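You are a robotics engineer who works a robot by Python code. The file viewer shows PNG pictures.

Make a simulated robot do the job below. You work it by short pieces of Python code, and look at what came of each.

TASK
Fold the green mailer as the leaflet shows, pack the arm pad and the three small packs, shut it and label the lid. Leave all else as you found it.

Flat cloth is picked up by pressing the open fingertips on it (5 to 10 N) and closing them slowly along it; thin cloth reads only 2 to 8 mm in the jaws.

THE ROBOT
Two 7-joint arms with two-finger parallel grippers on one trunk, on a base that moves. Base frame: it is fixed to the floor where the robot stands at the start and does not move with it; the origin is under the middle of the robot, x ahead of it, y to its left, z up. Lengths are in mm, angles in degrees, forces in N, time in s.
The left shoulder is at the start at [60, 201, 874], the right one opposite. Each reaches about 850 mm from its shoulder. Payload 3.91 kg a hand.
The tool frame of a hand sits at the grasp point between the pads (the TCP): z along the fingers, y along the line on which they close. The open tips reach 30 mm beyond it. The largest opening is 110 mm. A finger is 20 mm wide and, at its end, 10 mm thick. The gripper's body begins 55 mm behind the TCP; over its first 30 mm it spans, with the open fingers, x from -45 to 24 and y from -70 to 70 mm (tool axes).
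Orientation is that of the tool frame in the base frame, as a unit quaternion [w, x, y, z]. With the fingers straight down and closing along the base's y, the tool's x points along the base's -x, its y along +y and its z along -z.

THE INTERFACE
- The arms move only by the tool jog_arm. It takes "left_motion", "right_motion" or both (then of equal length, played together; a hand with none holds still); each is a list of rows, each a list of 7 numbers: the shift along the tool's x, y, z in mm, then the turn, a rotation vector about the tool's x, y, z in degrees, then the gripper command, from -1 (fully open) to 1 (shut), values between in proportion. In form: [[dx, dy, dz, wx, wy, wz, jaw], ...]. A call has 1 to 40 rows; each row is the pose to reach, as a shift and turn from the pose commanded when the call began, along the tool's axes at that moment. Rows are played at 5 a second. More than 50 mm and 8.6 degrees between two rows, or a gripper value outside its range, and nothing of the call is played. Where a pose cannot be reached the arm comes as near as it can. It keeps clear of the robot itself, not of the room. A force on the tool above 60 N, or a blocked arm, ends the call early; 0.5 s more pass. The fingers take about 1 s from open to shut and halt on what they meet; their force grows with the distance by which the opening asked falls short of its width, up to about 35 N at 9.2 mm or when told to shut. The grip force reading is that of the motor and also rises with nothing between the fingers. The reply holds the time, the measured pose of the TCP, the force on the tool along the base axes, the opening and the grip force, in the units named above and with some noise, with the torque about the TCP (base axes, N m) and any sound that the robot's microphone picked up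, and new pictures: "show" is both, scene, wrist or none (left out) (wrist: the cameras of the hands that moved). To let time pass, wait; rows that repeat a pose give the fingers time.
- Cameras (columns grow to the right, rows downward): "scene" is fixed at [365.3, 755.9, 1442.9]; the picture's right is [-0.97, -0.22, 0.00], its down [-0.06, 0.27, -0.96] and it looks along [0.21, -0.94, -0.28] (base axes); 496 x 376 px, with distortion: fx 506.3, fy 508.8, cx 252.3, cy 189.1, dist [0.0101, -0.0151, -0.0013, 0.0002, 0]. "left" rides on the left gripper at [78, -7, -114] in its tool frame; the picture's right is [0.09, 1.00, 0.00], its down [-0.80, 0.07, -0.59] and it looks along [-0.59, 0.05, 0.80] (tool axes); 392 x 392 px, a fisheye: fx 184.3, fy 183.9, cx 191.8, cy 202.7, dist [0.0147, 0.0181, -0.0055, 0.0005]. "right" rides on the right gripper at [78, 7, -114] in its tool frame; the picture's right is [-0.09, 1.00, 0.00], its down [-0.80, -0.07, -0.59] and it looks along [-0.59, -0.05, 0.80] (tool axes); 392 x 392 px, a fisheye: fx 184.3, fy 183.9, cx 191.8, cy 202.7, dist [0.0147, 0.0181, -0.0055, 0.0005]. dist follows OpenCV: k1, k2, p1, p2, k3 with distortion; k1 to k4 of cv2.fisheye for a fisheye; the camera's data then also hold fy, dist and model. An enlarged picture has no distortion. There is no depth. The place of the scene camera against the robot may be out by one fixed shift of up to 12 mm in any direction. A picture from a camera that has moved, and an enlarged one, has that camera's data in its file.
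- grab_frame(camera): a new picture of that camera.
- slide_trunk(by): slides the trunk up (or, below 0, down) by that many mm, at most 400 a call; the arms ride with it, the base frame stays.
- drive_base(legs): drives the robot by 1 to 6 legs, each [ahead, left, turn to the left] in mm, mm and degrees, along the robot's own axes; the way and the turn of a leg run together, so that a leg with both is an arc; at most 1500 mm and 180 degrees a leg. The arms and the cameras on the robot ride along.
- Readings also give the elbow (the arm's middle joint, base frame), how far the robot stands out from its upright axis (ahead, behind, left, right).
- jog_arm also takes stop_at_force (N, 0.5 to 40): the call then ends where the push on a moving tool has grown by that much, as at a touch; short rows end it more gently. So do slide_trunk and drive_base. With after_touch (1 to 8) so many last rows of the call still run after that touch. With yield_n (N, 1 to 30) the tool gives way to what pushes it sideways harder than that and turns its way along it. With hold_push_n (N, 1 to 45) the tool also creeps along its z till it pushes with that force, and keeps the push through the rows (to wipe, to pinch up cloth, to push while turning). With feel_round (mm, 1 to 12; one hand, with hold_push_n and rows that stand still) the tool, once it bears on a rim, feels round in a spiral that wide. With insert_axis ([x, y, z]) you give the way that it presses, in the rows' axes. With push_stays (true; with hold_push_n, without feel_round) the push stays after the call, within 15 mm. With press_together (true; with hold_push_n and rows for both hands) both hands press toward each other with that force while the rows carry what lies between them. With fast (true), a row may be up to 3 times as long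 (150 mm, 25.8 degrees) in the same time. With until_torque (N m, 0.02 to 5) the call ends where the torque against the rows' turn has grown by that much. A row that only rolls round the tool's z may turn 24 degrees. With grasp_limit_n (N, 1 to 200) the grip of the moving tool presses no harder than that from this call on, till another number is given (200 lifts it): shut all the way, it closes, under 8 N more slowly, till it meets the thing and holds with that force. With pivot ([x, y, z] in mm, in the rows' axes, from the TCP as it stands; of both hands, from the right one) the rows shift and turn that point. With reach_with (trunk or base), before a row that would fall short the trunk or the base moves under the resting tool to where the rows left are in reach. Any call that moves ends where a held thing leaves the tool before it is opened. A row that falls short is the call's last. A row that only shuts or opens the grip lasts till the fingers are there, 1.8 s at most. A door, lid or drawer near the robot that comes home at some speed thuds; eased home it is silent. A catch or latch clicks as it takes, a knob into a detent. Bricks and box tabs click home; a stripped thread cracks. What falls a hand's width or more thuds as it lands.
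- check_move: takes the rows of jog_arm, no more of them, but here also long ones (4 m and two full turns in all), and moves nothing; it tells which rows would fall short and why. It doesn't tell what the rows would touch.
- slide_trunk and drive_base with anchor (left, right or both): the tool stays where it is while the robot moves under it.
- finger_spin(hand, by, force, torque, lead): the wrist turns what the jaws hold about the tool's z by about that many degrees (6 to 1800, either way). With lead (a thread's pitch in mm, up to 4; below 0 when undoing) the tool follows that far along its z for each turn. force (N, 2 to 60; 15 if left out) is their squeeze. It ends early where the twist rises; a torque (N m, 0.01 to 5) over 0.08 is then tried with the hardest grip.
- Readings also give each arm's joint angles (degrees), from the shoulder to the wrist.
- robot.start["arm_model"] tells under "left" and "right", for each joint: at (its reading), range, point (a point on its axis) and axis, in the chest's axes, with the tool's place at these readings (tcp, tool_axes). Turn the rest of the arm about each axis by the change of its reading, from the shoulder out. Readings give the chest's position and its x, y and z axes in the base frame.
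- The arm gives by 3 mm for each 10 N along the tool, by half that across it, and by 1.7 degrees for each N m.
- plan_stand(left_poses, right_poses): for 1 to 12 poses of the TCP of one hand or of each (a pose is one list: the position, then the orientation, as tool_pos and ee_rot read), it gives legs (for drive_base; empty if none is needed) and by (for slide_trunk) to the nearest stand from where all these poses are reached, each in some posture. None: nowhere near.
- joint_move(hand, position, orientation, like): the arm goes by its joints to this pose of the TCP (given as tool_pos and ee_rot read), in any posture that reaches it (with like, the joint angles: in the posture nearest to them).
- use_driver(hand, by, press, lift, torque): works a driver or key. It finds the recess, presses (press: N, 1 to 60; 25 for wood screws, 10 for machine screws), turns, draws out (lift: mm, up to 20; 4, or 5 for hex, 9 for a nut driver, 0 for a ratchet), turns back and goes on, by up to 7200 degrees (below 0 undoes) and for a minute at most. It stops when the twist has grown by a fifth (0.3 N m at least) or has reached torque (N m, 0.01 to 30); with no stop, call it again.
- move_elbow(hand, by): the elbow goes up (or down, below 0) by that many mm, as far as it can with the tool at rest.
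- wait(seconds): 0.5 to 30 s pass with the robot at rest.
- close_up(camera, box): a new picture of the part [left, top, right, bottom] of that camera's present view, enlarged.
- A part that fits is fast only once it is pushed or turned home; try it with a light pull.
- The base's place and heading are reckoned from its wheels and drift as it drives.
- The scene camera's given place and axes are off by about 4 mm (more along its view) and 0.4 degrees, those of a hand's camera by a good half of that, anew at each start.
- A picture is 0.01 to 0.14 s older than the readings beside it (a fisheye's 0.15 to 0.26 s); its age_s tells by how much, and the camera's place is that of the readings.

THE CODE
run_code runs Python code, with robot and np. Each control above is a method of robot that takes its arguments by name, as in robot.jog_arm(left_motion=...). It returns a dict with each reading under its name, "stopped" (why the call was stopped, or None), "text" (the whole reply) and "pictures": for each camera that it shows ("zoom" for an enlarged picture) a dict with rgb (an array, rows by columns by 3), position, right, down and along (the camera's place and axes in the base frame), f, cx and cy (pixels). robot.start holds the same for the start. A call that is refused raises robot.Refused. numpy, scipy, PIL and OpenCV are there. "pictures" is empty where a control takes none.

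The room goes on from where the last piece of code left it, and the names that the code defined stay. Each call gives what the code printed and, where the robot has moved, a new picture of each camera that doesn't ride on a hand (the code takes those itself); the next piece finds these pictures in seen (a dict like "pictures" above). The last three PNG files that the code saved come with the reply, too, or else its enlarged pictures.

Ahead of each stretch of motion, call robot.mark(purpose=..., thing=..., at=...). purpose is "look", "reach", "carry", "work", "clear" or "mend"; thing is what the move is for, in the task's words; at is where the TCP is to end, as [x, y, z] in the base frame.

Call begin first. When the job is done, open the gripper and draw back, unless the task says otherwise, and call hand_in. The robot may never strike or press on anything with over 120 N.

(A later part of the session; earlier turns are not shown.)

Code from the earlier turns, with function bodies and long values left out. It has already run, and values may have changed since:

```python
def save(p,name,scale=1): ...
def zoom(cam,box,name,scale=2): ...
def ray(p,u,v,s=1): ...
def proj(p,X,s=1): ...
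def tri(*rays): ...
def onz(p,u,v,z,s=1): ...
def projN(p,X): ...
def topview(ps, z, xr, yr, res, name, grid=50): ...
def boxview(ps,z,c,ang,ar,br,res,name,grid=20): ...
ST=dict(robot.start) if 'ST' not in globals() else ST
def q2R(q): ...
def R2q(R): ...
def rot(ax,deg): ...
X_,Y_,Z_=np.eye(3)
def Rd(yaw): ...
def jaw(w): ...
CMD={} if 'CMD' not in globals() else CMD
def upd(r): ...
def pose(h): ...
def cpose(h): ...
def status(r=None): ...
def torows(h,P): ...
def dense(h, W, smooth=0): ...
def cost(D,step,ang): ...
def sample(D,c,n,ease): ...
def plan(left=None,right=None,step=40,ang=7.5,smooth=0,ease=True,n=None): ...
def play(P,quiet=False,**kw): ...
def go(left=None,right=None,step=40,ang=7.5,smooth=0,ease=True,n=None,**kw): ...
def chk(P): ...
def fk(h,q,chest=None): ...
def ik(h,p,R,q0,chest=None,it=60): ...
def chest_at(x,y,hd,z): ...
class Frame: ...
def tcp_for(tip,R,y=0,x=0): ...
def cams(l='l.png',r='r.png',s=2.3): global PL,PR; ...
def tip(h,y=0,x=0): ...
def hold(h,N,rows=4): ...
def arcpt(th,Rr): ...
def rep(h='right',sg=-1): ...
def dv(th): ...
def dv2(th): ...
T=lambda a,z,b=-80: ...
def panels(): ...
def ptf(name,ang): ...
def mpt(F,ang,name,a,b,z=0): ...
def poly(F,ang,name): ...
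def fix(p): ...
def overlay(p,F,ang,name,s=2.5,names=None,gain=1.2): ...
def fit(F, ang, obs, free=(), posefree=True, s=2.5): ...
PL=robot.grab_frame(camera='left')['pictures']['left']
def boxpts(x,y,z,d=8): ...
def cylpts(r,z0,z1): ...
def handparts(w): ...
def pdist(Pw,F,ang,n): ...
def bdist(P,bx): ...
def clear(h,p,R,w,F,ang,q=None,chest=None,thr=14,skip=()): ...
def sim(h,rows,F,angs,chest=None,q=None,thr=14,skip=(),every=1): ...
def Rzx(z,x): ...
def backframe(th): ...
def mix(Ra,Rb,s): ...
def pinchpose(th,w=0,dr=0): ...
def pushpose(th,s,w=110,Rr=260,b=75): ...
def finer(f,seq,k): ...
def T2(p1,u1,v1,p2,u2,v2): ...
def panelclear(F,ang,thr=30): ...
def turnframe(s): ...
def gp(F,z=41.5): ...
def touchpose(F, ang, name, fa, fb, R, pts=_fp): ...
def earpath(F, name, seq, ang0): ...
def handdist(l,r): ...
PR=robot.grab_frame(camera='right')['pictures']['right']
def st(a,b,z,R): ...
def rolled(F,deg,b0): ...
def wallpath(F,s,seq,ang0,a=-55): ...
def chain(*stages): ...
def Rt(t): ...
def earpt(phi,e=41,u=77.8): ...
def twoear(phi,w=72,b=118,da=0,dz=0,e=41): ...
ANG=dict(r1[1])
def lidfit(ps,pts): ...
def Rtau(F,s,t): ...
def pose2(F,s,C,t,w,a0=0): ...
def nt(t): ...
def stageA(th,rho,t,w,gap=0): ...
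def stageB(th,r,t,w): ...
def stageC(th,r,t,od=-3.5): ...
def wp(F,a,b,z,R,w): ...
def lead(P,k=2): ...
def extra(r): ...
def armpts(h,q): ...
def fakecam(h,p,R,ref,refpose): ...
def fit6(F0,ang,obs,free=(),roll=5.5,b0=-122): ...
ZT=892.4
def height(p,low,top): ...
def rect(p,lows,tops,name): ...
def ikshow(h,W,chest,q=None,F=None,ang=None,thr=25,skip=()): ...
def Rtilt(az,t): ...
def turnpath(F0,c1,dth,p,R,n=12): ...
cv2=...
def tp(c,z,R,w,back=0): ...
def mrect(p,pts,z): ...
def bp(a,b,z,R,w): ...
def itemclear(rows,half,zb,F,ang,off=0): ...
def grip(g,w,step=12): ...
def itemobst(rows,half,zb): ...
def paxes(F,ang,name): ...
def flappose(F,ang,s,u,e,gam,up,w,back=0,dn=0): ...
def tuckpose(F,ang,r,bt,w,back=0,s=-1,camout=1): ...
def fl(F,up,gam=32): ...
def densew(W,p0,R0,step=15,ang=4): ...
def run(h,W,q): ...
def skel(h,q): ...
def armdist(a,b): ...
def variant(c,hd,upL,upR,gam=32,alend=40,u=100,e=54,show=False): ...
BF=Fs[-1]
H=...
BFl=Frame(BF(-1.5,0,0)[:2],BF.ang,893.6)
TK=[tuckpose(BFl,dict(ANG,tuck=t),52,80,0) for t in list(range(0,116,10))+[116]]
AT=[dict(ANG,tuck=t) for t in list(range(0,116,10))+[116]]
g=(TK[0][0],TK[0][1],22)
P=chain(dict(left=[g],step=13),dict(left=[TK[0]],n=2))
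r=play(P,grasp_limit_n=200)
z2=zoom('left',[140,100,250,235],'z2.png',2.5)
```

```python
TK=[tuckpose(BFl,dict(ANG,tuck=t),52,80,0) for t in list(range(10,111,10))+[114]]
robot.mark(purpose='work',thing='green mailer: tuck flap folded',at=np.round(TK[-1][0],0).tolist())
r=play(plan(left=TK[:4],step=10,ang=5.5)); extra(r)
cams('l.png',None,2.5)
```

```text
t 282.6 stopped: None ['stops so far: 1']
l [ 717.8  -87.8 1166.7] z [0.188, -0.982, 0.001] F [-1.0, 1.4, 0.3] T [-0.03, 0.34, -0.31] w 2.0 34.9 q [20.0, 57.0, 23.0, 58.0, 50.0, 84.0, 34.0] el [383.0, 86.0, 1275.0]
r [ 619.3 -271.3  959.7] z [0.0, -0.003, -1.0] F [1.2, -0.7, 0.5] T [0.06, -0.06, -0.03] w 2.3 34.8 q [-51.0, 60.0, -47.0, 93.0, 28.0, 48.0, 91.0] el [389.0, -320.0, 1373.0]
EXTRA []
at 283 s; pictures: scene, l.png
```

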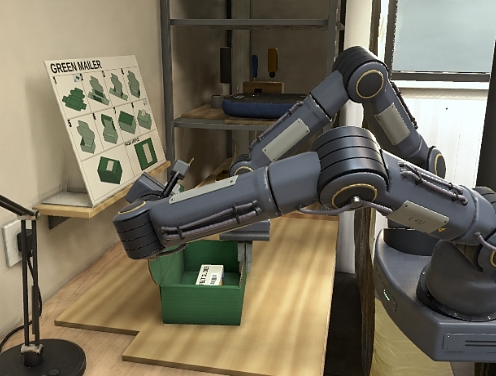

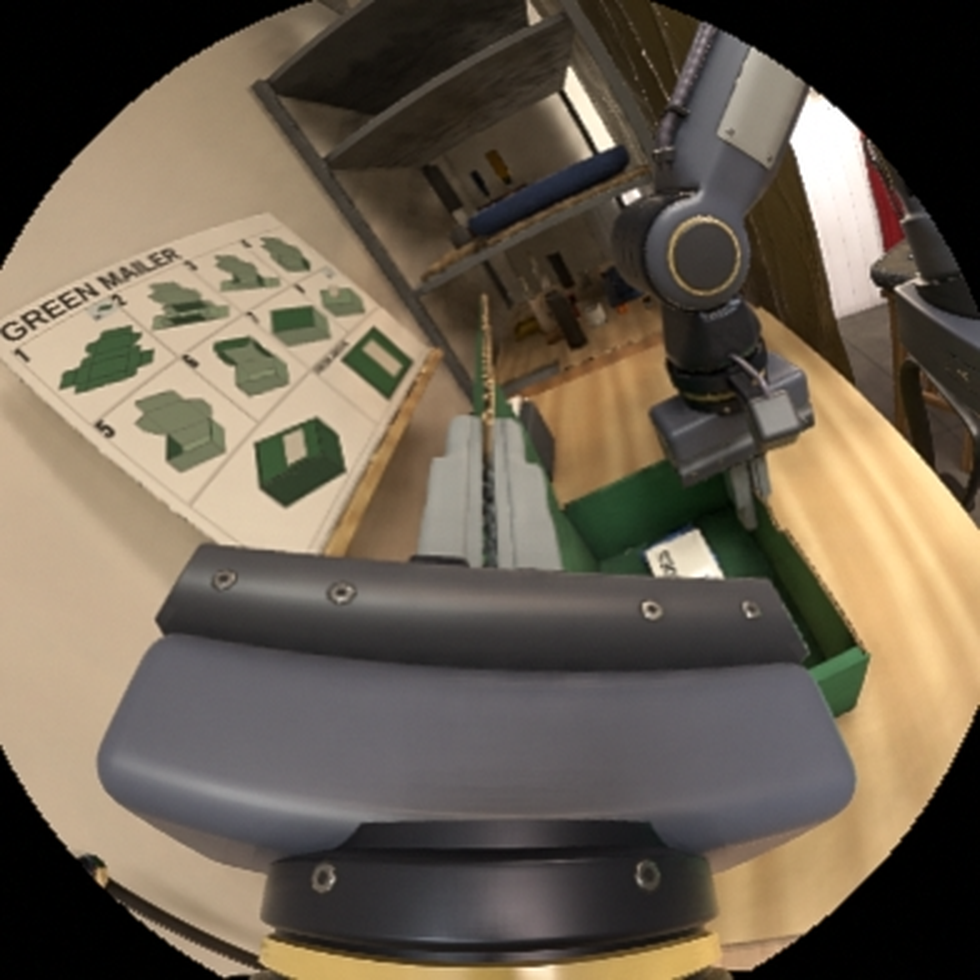

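```python
r=play(plan(left=TK[4:],step=10,ang=7)); extra(r)
TB=[tuckpose(BFl,dict(ANG,tuck=t),52,80,0) for t in (104,92,80,70,62)]
r=play(plan(left=TB,step=10,ang=7.5)); extra(r)
ANG['tuck']=62
cams(None,None); overlay(PL,BFl,ANG,'ol.png')
```

```text
t 285.4 stopped: None ['stops so far: 1']
l [ 700.   -90.4 1107.1] z [0.191, -0.981, -0.007] F [-1.7, -1.5, 0.6] T [0.03, 0.27, -0.15] w 1.9 34.6 q [29.0, 62.0, 34.0, 64.0, 40.0, 78.0, -45.0] el [371.0, 120.0, 1236.0]
r [ 619.1 -270.9  959.8] z [0.0, -0.003, -1.0] F [1.0, 0.5, 0.2] T [-0.02, -0.04, -0.02] w 2.3 35.1 q [-51.0, 60.0, -47.0, 93.0, 28.0, 48.0, 91.0] el [389.0, -321.0, 1369.0]
EXTRA []
t 287.7 stopped: None ['stops so far: 1']
l [ 704.7  -91.5 1152. ] z [0.185, -0.983, -0.006] F [0.0, -0.5, -0.6] T [0.07, 0.15, -0.06] w 1.9 35.0 q [24.0, 56.0, 26.0, 62.0, 48.0, 82.0, 9.0] el [372.0, 98.0, 1271.0]
r [ 619.1 -271.1  959.9] z [-0.002, 0.001, -1.0] F [0.2, -0.8, 0.3] T [0.14, -0.04, -0.04] w 2.3 34.6 q [-51.0, 60.0, -47.0, 93.0, 28.0, 48.0, 91.0] el [387.0, -323.0, 1374.0]
EXTRA []
at 288 s; pictures: scene, ol.png
```

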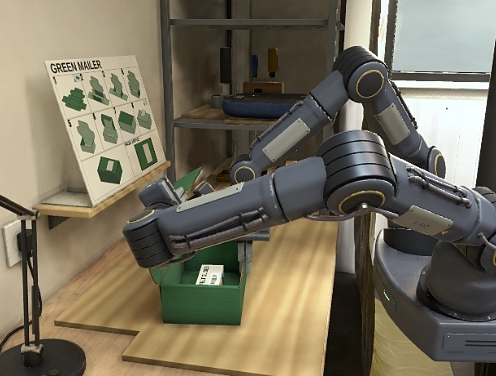

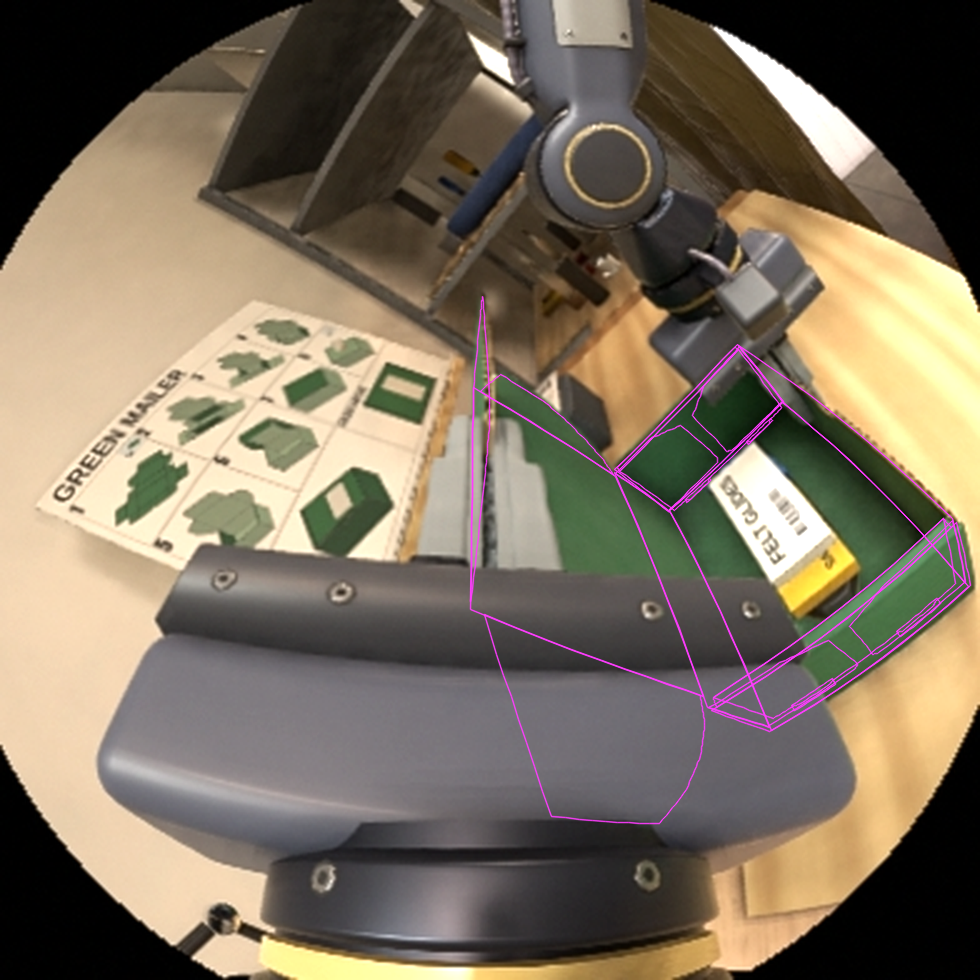

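```python
ANG['tuck']=50
GAM=36; UU,EE=100,54
FLp=lambda s,an,w,back=0,F=None: flappose(F or (BFl if s<0 else BF),an,s,UU,EE,GAM,1,w,back=back)
l0=tuckpose(BFl,dict(ANG,tuck=54),52,80,26); l1=tuckpose(BFl,dict(ANG,tuck=46),52,80,26,back=42)
lp=FLp(-1,ANG,26,back=48); rp_=FLp(1,ANG,26,back=48)
Wl=[l1,wp(BFl,-72,-175,262,mix(l1[1],lp[1],0.5),26),FLp(-1,ANG,26,back=66),lp]
pr,Rr=cpose('right')
Wr=[(pr+Z_*66,Rr,28),wp(BF,50,125,150,mix(Rr,rp_[1],0.35),28),wp(BF,-25,205,232,mix(Rr,rp_[1],0.8),26),FLp(1,ANG,26,back=72),rp_]
P=chain(dict(left=[l0],right=[(pr,Rr,28)],n=3),dict(left=Wl,right=Wr,step=28,smooth=8))
for i in range(3):
    for h in P: P[h][i]=(P[h][i][0],P[h][i][1],26)
print(len(P['left']))
sim('left',P['left'][3:],BFl,ANG,every=2,thr=22,skip=['robot'])
sim('right',P['right'][3:],BF,ANG,every=2,thr=22,skip=['robot'])
print([handdist(a,b) for a,b in zip(P['left'],P['right'])])
```

```text
19
0 [ 708.  -78. 1159.] q [23 57 24 59 49 84 20]  el [ 379.  100. 1270.] ['f+/tuck:13', 'f-/tuck:10']
2 [ 707.  -42. 1164.] q [24 56 22 55 48 88 31]  el [ 374.  103. 1273.] ['f+/tuck:21']
4 [ 709.  -25. 1166.] q [22 53 17 53 44 87 41]  el [ 369.   94. 1292.] []
6 [ 712.   -7. 1168.] q [19 51 12 49 39 88 51]  el [ 370.   83. 1305.] []
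8 [ 715.    7. 1168.] q [15 51  8 44 34 90 61]  el [ 377.   70. 1311.] []
10 [ 721.   14. 1162.] q [11 52  3 38 28 93 71]  el [ 391.   55. 1309.] []
12 [ 726.   22. 1156.] q [ 8 56 -2 28 23 99 80]  el [ 411.   38. 1297.] []
14 [ 730.   21. 1145.] q [  5  60  -5  21  20 103  86]  el [ 428.   25. 1282.] []
15 [ 731.   16. 1138.] q [  5  60  -5  24  20 101  85]  el [ 426.   24. 1286.] []
0 [ 617. -271.  974.] q [-53  59 -48  93  27  50  92]  el [ 384. -323. 1379.] ['f+/front:16', 'f-/front:10']
2 [ 619. -273. 1026.] q [-56  54 -51  92  24  57  93]  el [ 365. -340. 1400.] ['f-/front:21']
4 [ 640. -313. 1052.] q [-49  47 -51  91  25  60  86]  el [ 384. -386. 1416.] []
6 [ 665. -350. 1079.] q [-41  42 -50  87  27  66  79]  el [ 402. -426. 1422.] []
8 [ 699. -377. 1109.] q [-31  41 -48  78  30  75  75]  el [ 426. -451. 1414.] []
10 [ 733. -404. 1138.] q [-22  42 -45  66  34  85  72]  el [ 454. -473. 1398.] []
12 [ 777. -414. 1155.] q [-11  49 -41  48  41  96  74]  el [ 497. -489. 1360.] []
14 [ 811. -402. 1147.] q [ -4  57 -38  33  46 101  79]  el [ 532. -496. 1314.] ['body/ledge:9', 'fore/ledge:21']
15 [ 810. -396. 1139.] q [ -5  57 -38  35  46  99  78]  el [ 530. -492. 1316.] ['body/ledge:11']
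[91, 93, 95, 95, 101, 113, 137, 166, 200, 235, 266, 297, 327, 359, 381, 386, 391, 380, 368]
at 288 s; pictures: none, as the robot has not moved
```

```python
robot.mark(purpose='reach',thing='green mailer: the lid\'s side flaps',at=np.round(FLp(1,ANG,26)[0],0).tolist())
r=play(P); extra(r)
cams(None,None); overlay(PL,BFl,ANG,'ol.png'); overlay(PR,BF,ANG,'or.png')
```

```text
t 292.3 stopped: None ['stops so far: 1']
l [ 730.8   16.7 1137.9] z [0.067, -0.588, -0.806] F [0.0, 0.0, -0.7] T [0.01, 0.02, -0.01] w 25.6 0.1 q [6.0, 60.0, -5.0, 24.0, 20.0, 101.0, 85.0] el [425.0, 24.0, 1287.0]
r [ 813.4 -399.6 1137.1] z [-0.154, 0.565, -0.811] F [0.4, 0.2, -0.5] T [-0.01, -0.04, -0.05] w 26.1 0.1 q [-4.0, 57.0, -36.0, 34.0, 45.0, 100.0, 79.0] el [528.0, -498.0, 1314.0]
EXTRA []
at 292 s; pictures: scene, ol.png, or.png
```

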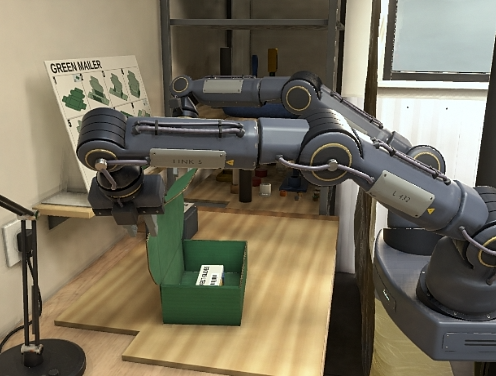

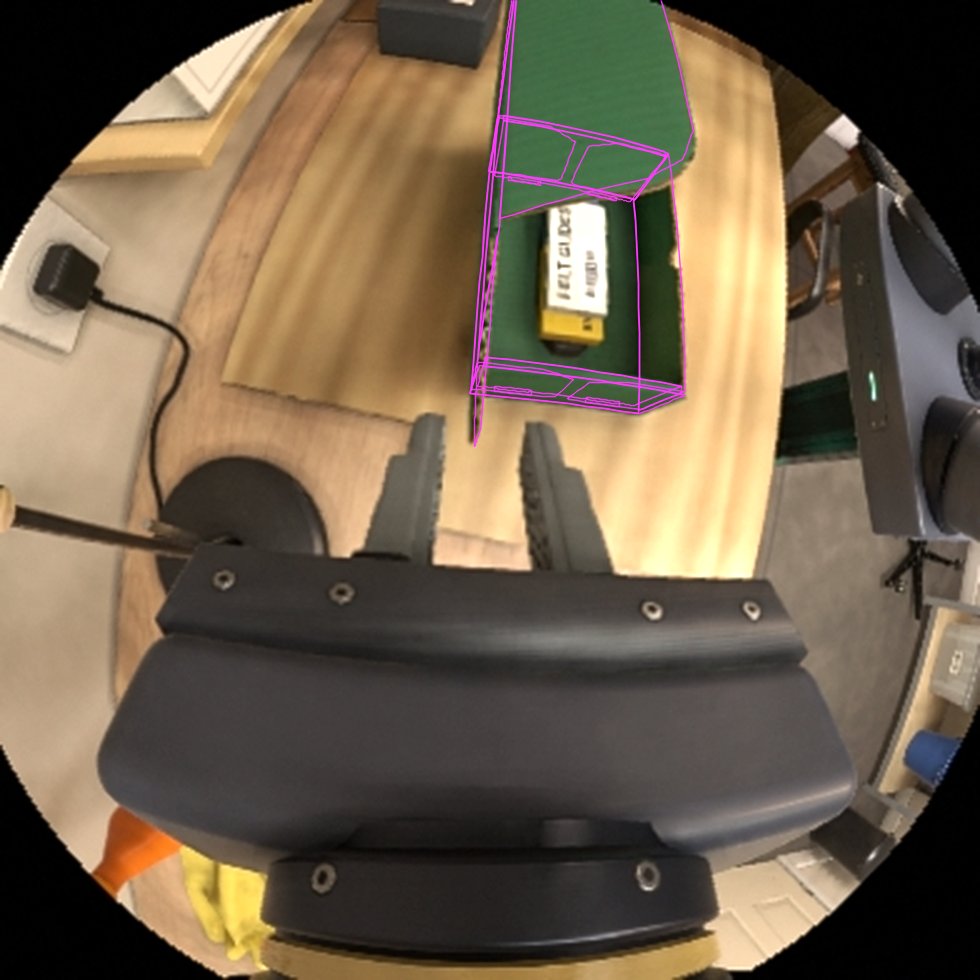

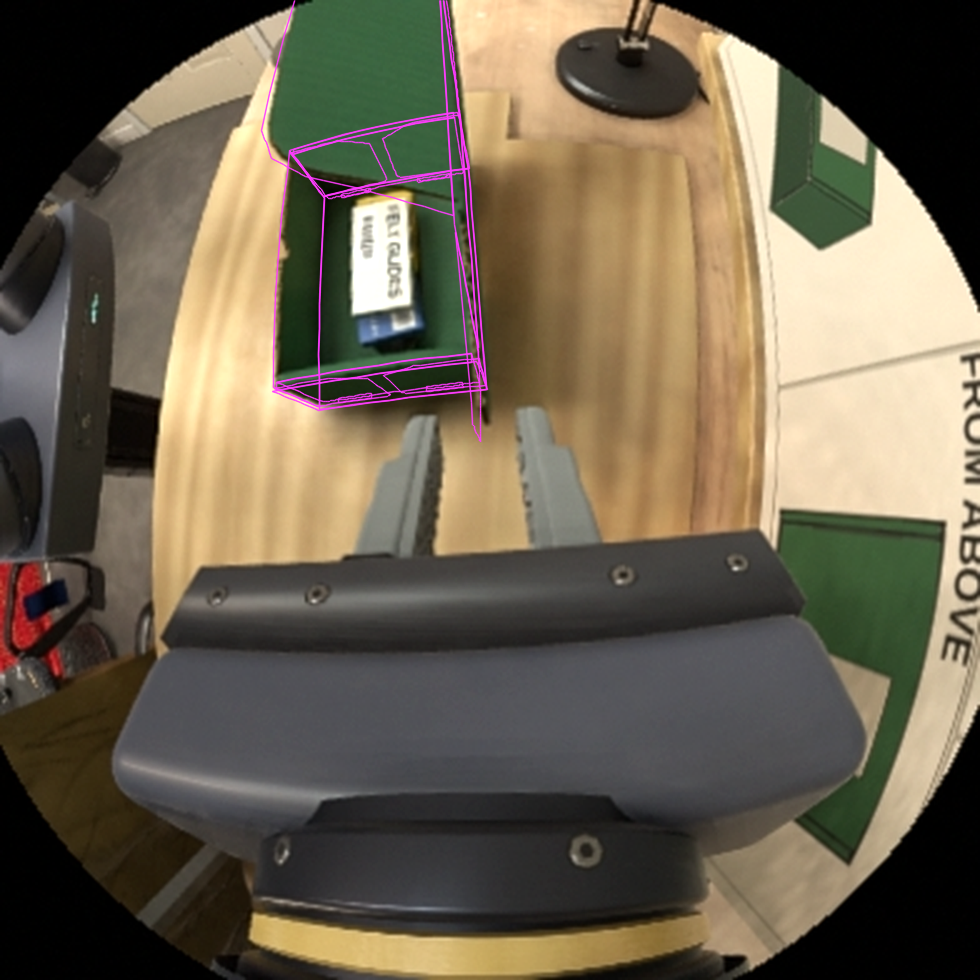

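```python
import inspect
cams(None,None)
overlay(PL,BFl,ANG,'ol.png'); overlay(PR,BF,ANG,'or.png')
s=robot.grab_frame(camera='scene')['pictures']['scene']; save(s,'s.png',2)
print(cpose('left'),cpose('right'))
print(pose('left'),pose('right'))
```

```text
(array([ 731. ,   16.3, 1137.7]), array([[ 0.2, -1. ,  0.1],
       [-0.8, -0.2, -0.6],
       [ 0.6,  0.1, -0.8]])) (array([ 809.6, -396. , 1138.7]), array([[-0.1,  1. , -0.2],
       [ 0.8,  0.2,  0.6],
       [ 0.6, -0.1, -0.8]]))
(array([ 730.8,   16.7, 1137.9]), array([[ 0.2, -1. ,  0.1],
       [-0.8, -0.2, -0.6],
       [ 0.6,  0.1, -0.8]])) (array([ 813.4, -399.6, 1137.1]), array([[-0.1,  1. , -0.2],
       [ 0.8,  0.2,  0.6],
       [ 0.6, -0.1, -0.8]]))
at 292 s; pictures: ol.png, or.png, s.png
```

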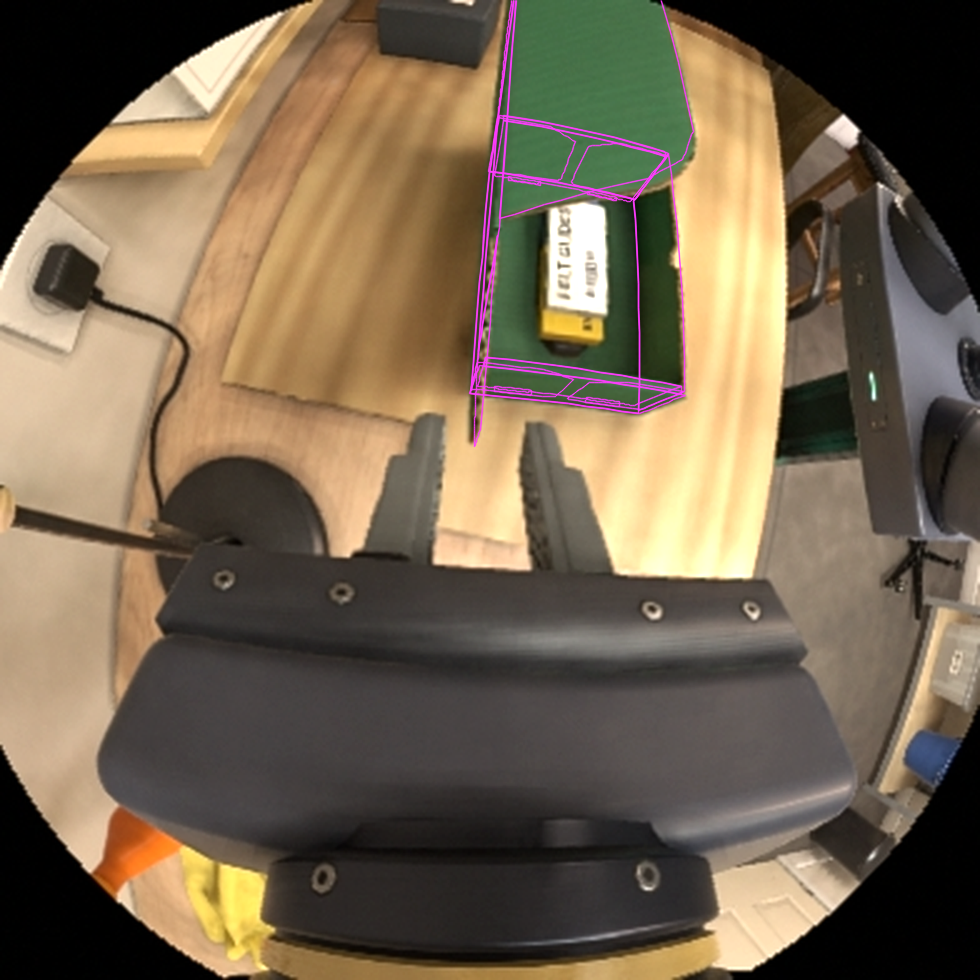

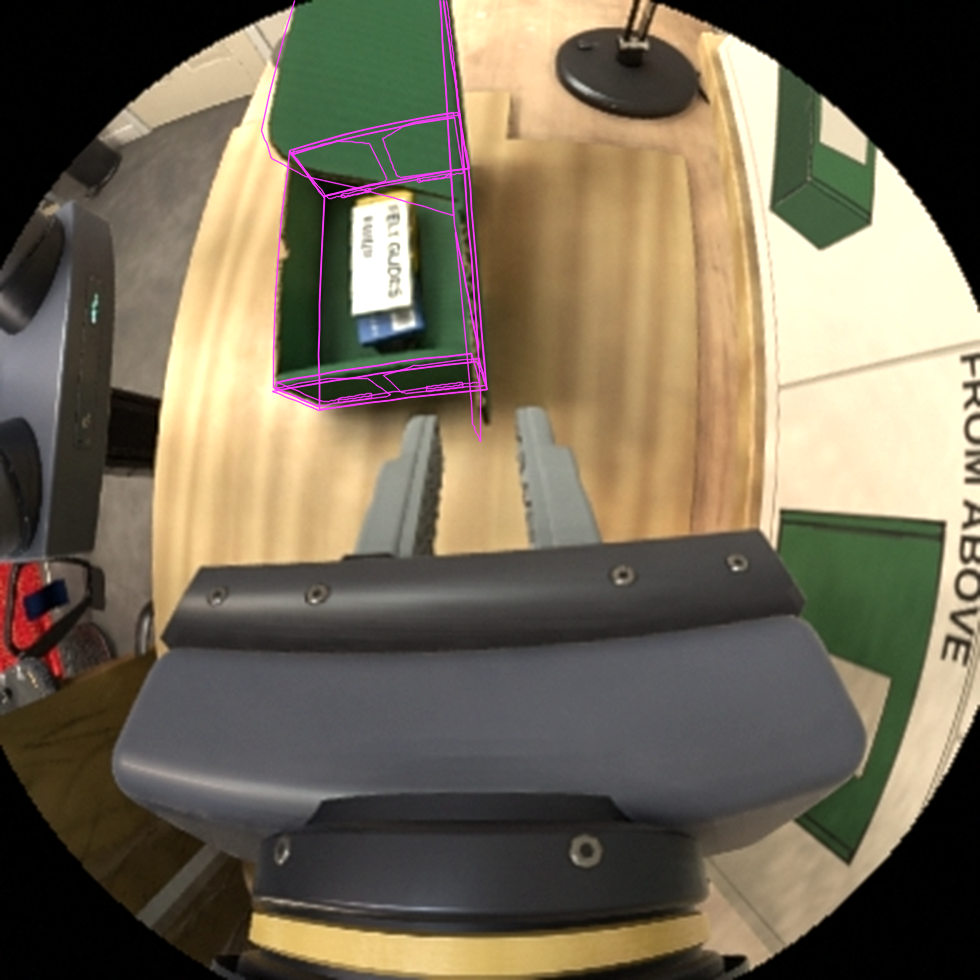

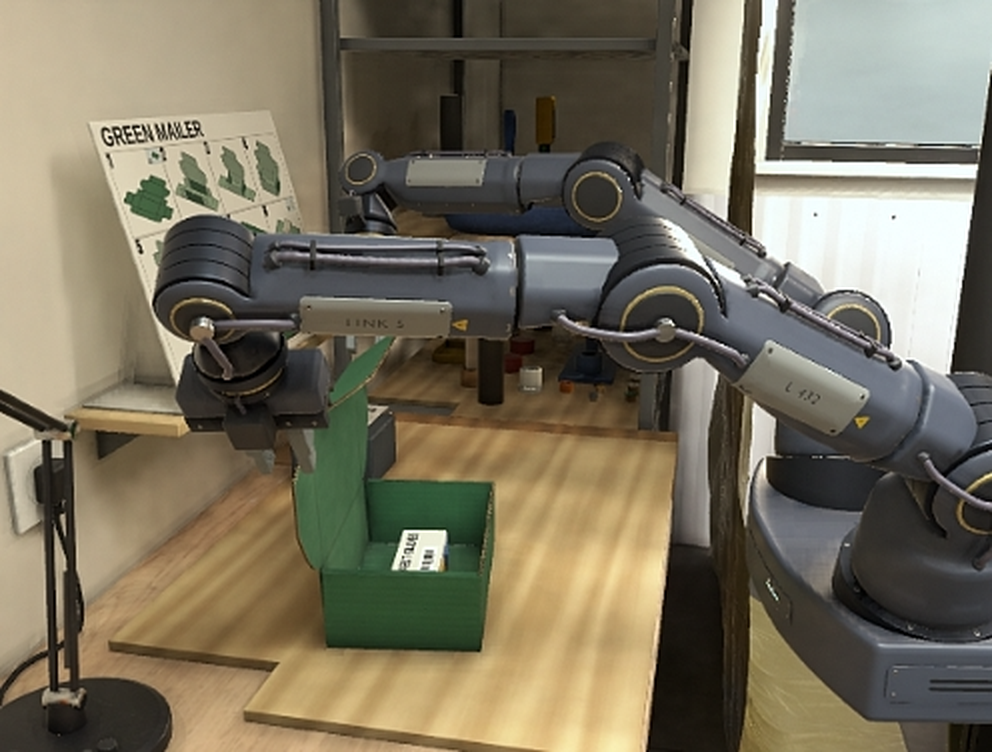

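```python
zr=zoom('right',[95,40,225,190],'zr.png',2.5)
overlay(zr,BF,ANG,'zro.png')
zl=zoom('left',[165,40,295,190],'zl.png',2.5)
overlay(zl,BFl,ANG,'zlo.png')
print(zr['rgb'].shape)
```

```text
(392, 392, 3)
at 292 s; pictures: zro.png, zl.png, zlo.png
```

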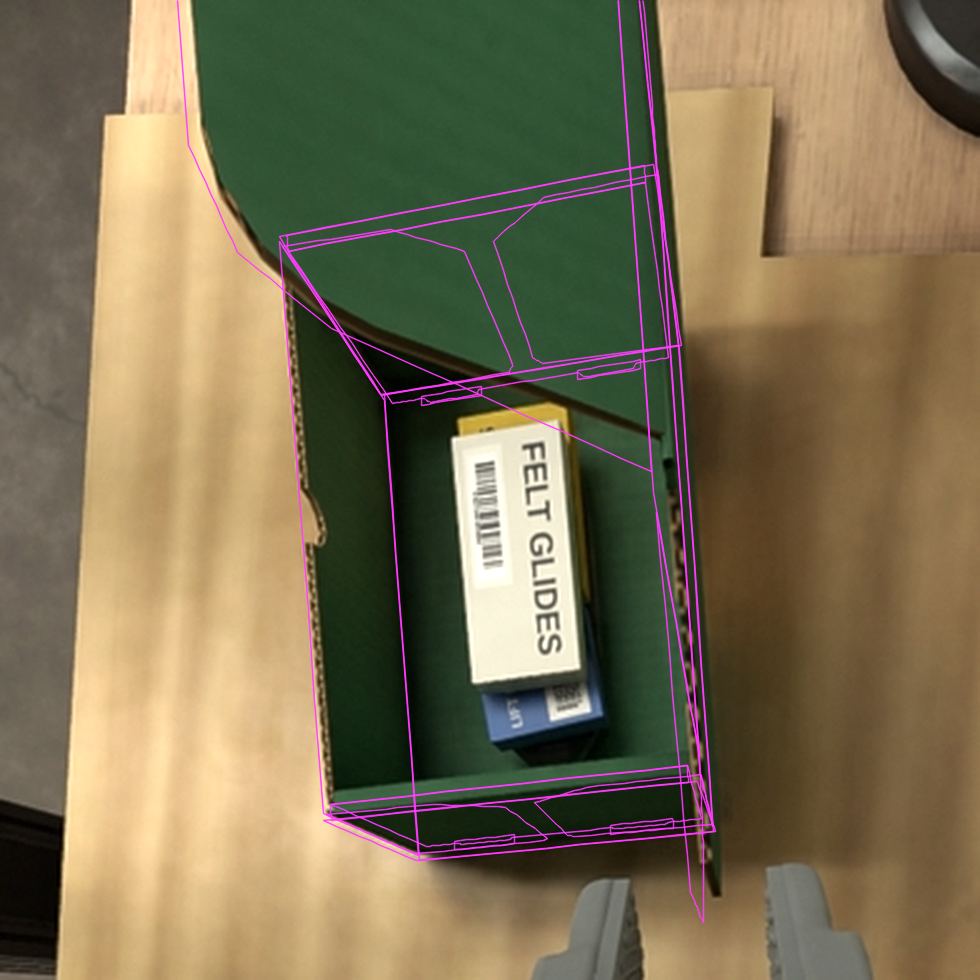

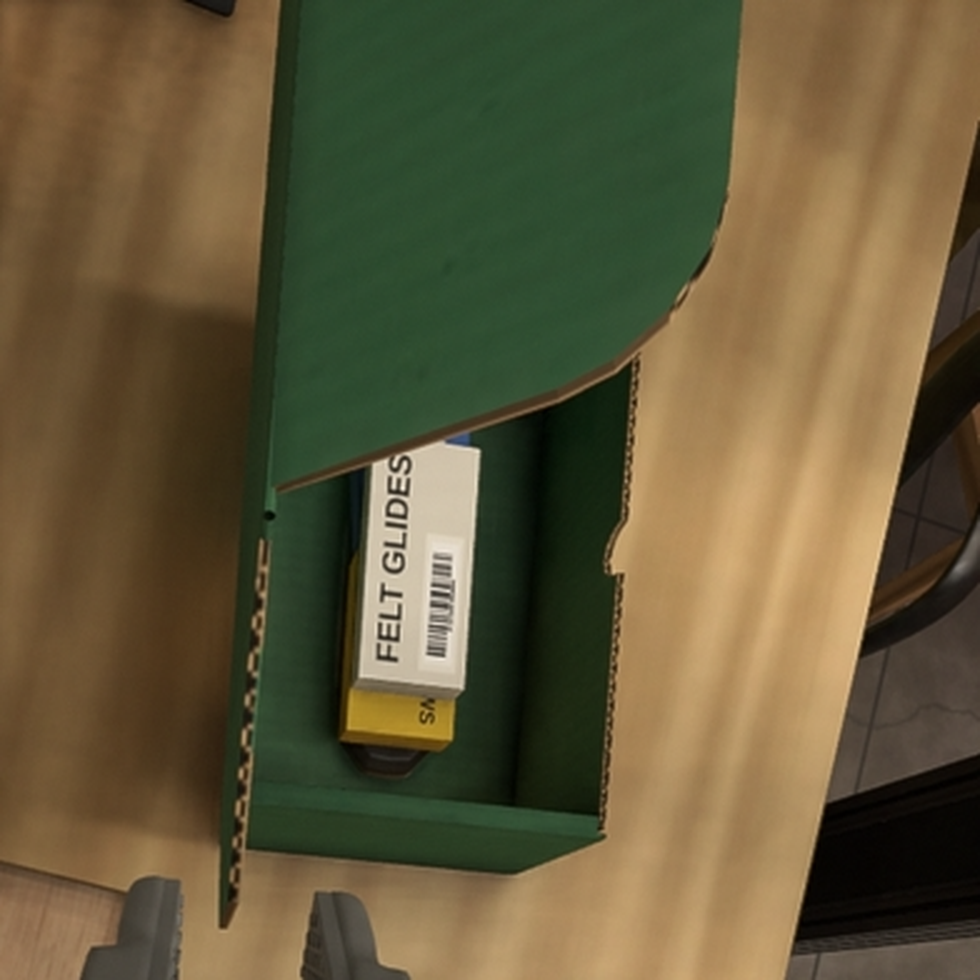

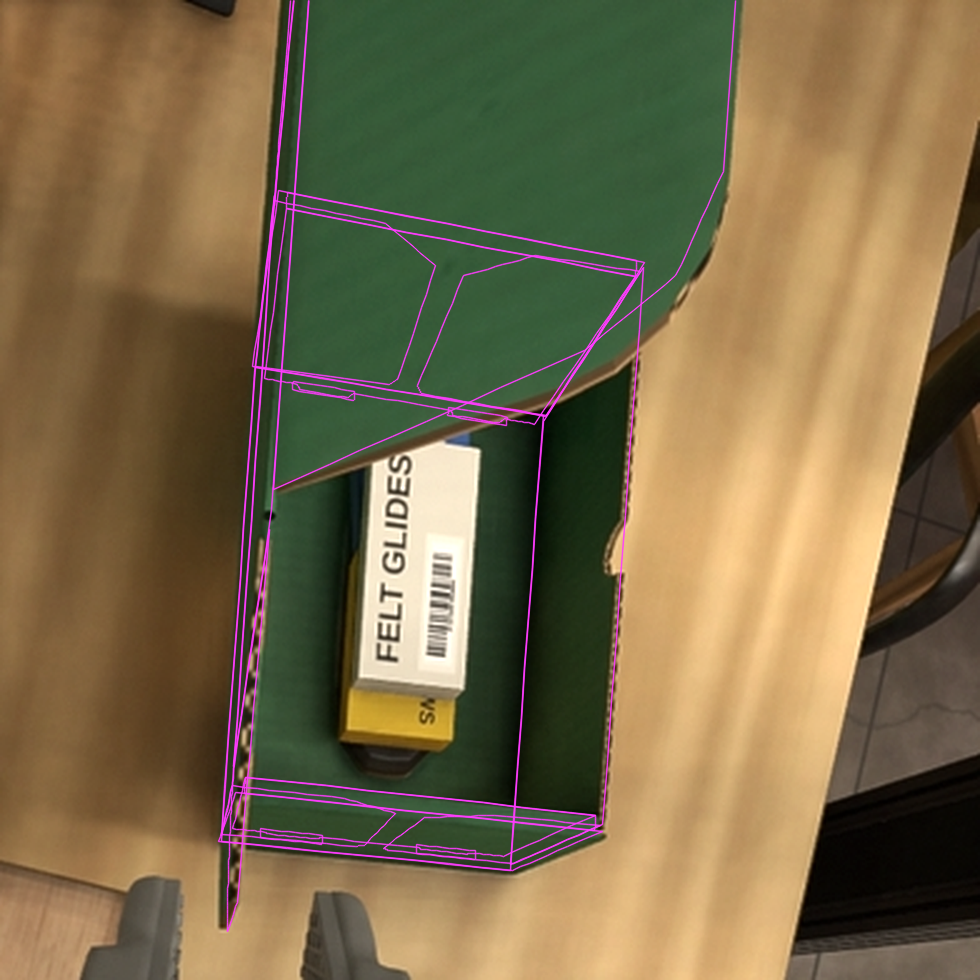

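```python
np.set_printoptions(precision=1,suppress=True)
ztop=mpt(BF,ANG,'front',158,0)[2]; print(ztop)
for nm,p,F,pts in [('R',zr,BF,[(312,516,ztop),(331,808,ztop),(420,853,ZT+1)]),('L',zl,BFl,[(622,547,ztop-1),(604,835,ztop-1),(513,873,ZT+1)])]:
    for u,v,z in pts:
        q=onz(p,u,v,z,2.5); print(nm,F.inv(q))
# flap corner and tuck root with the height from the model
for nm,p,F,n,s,uv1,uv2 in [('R',zr,BF,'flapL',1,(717,895),(660,435)),('L',zl,BFl,'flapR',-1,(224,928),(275,490))]:
    m1=mpt(F,ANG,n,-224,s*184,-1.15); m2=mpt(F,ANG,'tuck',-307.5,s*106,-1.15)
    print(nm,'flap',F.inv(m1),F.inv(onz(p,*uv1,m1[2],2.5)))
    print(nm,'tuckroot',F.inv(m2),F.inv(onz(p,*uv2,m2[2],2.5)))
print(BF.c,BFl.c)
```

```text
975.8969043451172
R [72.4 -4.4 81.3]
R [ 73.7 115.3  81.3]
R [ 76.2 115.8  -1.2]
L [77.2 -0.6 81.3]
L [  78.6 -121.6   81.3]
L [  78.8 -121.3   -0.2]
R flap [-84.1 184.  147.1] [-87.9 176.2 147.1]
R tuckroot [-88.1 106.  231.4] [-89.7  99.9 231.4]
L flap [ -84.1 -184.   147.1] [ -84.  -183.2  147.1]
L tuckroot [ -88.1 -106.   231.4] [ -87.  -106.7  231.4]
[ 682.  -207.   894.6] [ 683.5 -206.7  893.6]
at 292 s; pictures: none, as the robot has not moved
```

```python
from PIL import Image, ImageDraw
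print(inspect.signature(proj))
for h,p in (('right',zr),('left',zl)):
    P0,R0=pose(h); w=ST[h+'_opening'] if h+'_opening' in ST else None
    out=[]
    for y in (-13,13):
        for x in (-10,10):
            q=tip(h,y=y,x=x); out.append(np.array(proj(p,q)).ravel()*2.5)
    print(h,np.array(out))
print({k:v for k,v in ST.items() if k not in('text','pictures')})
```

```text
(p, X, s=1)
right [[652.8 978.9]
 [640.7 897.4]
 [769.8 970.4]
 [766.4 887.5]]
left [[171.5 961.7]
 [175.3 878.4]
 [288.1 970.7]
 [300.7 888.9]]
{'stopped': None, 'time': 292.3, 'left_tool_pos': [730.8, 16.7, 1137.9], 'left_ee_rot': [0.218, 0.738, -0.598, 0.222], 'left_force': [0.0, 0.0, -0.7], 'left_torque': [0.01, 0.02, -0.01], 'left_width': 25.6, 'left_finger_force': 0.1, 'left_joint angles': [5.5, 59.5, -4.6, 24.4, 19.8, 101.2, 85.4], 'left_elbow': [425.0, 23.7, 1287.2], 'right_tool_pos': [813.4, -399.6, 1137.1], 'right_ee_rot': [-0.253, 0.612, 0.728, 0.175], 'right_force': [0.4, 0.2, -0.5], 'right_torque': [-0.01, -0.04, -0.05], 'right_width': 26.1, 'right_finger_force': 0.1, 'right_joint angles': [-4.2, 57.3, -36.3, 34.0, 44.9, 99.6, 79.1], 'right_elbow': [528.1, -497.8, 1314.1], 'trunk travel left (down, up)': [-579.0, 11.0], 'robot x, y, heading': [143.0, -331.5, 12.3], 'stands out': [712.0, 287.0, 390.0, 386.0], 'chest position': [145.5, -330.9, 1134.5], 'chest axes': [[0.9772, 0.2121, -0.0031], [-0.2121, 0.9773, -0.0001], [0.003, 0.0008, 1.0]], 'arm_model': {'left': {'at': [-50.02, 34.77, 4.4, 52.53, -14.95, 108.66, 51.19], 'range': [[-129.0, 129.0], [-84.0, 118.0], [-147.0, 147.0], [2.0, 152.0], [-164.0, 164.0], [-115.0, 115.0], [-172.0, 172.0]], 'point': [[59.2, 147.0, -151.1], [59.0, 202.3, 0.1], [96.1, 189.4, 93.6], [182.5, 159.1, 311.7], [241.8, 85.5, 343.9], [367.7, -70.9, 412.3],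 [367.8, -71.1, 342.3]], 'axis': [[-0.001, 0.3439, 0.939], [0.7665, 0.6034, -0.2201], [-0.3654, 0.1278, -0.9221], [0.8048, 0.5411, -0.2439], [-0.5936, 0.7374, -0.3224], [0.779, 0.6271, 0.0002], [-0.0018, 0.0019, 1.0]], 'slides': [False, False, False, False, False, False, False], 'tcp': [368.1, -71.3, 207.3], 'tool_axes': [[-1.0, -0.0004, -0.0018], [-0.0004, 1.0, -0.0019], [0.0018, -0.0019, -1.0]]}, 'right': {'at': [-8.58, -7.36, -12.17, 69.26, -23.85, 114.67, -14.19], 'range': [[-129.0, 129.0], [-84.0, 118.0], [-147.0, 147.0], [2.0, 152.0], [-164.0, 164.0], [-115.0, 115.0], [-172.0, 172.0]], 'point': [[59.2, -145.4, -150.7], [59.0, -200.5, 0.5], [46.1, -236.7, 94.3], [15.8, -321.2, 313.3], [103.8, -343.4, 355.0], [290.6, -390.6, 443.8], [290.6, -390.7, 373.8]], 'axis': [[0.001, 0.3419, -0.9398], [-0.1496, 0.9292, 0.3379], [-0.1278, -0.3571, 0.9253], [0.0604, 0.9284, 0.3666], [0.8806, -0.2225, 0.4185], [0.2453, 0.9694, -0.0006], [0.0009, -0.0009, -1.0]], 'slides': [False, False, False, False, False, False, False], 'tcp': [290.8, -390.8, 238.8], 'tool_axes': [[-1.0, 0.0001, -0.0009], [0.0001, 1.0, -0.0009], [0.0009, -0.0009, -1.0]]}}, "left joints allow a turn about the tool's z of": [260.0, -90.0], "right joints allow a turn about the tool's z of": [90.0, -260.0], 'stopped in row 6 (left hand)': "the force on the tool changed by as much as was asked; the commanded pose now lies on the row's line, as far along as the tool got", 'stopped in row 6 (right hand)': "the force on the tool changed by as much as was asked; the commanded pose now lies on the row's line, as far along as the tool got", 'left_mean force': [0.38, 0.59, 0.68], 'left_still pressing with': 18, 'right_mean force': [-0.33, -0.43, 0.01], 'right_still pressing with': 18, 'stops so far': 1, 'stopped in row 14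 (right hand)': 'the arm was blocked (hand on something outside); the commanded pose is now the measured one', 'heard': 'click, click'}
at 292 s; pictures: none, as the robot has not moved
```

```python
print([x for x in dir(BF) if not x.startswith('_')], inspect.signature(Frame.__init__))
c=BF(-3.3,-2.5,0); BFr=Frame((c[0],c[1]),-169,893.8)
print(BFr.c)
FLp=lambda s,an,w,back=0,F=None: flappose(F or (BFl if s<0 else BFr),an,s,UU,EE,GAM,1,w,back=back)
CMD.pop('right',None)
def AN(psi,al): 
    a=dict(ANG); a['flapL']=a['flapR']=psi; a['lid']=al; return a
def foldseq(seq,w=0,k=4):
    L=[];R=[]
    for (p0,a0),(p1,a1) in zip(seq[:-1],seq[1:]):
        for t in np.linspace(0,1,k+1)[1:]:
            an=AN(p0+(p1-p0)*t,a0+(a1-a0)*t); L.append(FLp(-1,an,w)); R.append(FLp(1,an,w))
    return L,R
for top in (93,98,102):
    seq=[(0,-1),(25,-1),(50,2),(75,8),(top,16),(top,28),(top,40),(top,48)]
    L,R=foldseq(seq,k=3)
    P=chain(dict(left=[FLp(-1,ANG,26)],right=[FLp(1,ANG,26)]),dict(left=L,right=R,ang=8))
    print(top,len(P['left'])); chk(P)
    for h in('left','right'):
        print(h); 
        q=sim(h,P[h],BF,[ANG]*len(P[h]),thr=-99,every=4)
```

```text
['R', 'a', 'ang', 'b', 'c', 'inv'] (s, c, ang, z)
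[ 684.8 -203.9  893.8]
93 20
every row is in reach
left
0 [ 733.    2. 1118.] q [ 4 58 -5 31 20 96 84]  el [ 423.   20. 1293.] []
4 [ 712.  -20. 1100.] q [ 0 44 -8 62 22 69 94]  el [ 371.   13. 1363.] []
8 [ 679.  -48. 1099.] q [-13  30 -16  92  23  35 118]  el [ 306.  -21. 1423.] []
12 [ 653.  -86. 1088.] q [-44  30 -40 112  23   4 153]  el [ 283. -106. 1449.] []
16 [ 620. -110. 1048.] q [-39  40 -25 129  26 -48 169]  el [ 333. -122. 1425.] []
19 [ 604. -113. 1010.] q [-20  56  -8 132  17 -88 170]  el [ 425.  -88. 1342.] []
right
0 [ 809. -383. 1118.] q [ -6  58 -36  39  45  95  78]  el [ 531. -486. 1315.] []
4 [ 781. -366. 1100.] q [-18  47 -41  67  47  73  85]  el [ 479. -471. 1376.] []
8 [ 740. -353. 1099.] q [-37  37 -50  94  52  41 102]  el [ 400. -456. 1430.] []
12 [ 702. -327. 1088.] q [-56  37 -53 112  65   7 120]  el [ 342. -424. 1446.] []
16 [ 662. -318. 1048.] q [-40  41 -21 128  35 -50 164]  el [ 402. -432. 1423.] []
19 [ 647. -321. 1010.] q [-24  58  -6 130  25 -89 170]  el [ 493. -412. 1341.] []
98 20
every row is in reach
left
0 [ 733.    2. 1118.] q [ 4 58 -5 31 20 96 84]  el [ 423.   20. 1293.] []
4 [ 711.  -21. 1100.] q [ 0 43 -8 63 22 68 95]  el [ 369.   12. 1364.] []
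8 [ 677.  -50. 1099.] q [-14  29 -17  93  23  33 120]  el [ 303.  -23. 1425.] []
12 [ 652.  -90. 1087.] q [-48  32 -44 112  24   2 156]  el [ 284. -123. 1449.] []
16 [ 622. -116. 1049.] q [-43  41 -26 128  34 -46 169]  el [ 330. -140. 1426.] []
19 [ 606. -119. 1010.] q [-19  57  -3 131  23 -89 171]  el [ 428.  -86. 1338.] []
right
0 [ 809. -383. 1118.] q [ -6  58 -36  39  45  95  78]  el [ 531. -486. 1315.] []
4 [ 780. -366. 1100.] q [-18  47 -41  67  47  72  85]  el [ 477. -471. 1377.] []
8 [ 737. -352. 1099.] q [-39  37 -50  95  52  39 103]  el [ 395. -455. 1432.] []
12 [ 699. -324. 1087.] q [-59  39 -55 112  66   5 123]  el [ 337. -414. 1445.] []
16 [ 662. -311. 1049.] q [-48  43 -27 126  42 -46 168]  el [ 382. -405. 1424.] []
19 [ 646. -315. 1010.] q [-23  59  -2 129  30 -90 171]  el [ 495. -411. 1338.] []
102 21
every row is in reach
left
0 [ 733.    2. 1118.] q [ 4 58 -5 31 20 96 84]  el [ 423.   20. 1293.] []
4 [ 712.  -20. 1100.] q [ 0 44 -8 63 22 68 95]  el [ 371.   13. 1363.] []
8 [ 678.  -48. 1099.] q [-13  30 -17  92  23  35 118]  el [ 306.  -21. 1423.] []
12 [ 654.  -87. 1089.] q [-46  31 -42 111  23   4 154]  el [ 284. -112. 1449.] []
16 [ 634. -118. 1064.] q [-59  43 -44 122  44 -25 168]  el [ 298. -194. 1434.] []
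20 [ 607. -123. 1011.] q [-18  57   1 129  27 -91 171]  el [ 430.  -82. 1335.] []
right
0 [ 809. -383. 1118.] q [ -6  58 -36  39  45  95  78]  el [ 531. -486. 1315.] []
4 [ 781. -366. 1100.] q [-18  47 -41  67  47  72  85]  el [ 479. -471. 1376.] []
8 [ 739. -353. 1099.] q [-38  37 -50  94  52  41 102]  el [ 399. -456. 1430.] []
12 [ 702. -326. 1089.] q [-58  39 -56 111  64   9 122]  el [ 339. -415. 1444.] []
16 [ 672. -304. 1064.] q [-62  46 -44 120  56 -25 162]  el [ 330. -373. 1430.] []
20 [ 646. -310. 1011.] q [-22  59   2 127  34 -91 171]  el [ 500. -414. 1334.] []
at 292 s; pictures: scene
```

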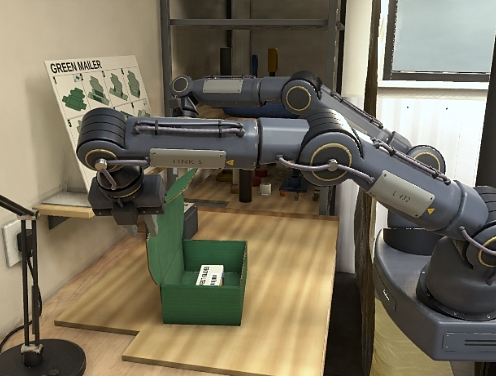

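```python
robot.mark(purpose='reach',thing='side flaps of the mailer lid',at=[float(v) for v in FLp(1,ANG,0)[0]])
P=chain(dict(left=[FLp(-1,ANG,22)],right=[FLp(1,ANG,22)],n=4),dict(left=[FLp(-1,ANG,0)],right=[FLp(1,ANG,0)],n=3))
for h in P:
    print(h,[ (np.round(x[0]),x[2]) for x in P[h]])
r=play(P); extra(r)
cams(None,None); overlay(PL,BFl,ANG,'ol.png'); overlay(PR,BFr,ANG,'or.png')
```

```text
left [(array([ 732.,   11., 1130.]), np.float64(25.25423728813559)), (array([ 733.,    2., 1117.]), np.float64(23.898305084745765)), (array([ 734.,   -8., 1104.]), np.float64(22.54237288135593)), (array([ 734.,  -12., 1099.]), np.float64(22.0)), (array([ 734.,  -12., 1099.]), np.float64(14.666666666666666)), (array([ 734.,  -12., 1099.]), np.float64(7.333333333333334)), (array([ 734.,  -12., 1099.]), np.float64(0.0))]
right [(array([ 812., -393., 1130.]), np.float64(25.254237288135595)), (array([ 809., -382., 1117.]), np.float64(23.898305084745765)), (array([ 806., -370., 1104.]), np.float64(22.542372881355934)), (array([ 805., -366., 1099.]), np.float64(22.0)), (array([ 805., -366., 1099.]), np.float64(14.666666666666666)), (array([ 805., -366., 1099.]), np.float64(7.333333333333334)), (array([ 805., -366., 1099.]), np.float64(0.0))]
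t 295.3 stopped: None ['left_mean force: [-0.09, -0.12, -0.15]', 'right_mean force: [0.35, -0.3, 0.01]', 'stops so far: 1']
l [ 733.7  -10.1 1099.3] z [0.073, -0.589, -0.805] F [-0.5, 0.5, 0.5] T [0.04, -0.08, 0.0] w 1.8 35.2 q [4.0, 58.0, -5.0, 36.0, 20.0, 91.0, 83.0] el [419.0, 17.0, 1301.0]
r [ 802.5 -364.7 1099.8] z [-0.154, 0.571, -0.807] F [0.7, -1.0, 0.4] T [0.02, 0.0, -0.02] w 2.1 34.7 q [-9.0, 58.0, -38.0, 43.0, 46.0, 92.0, 76.0] el [520.0, -474.0, 1321.0]
EXTRA []
at 295 s; pictures: scene, ol.png, or.png
```

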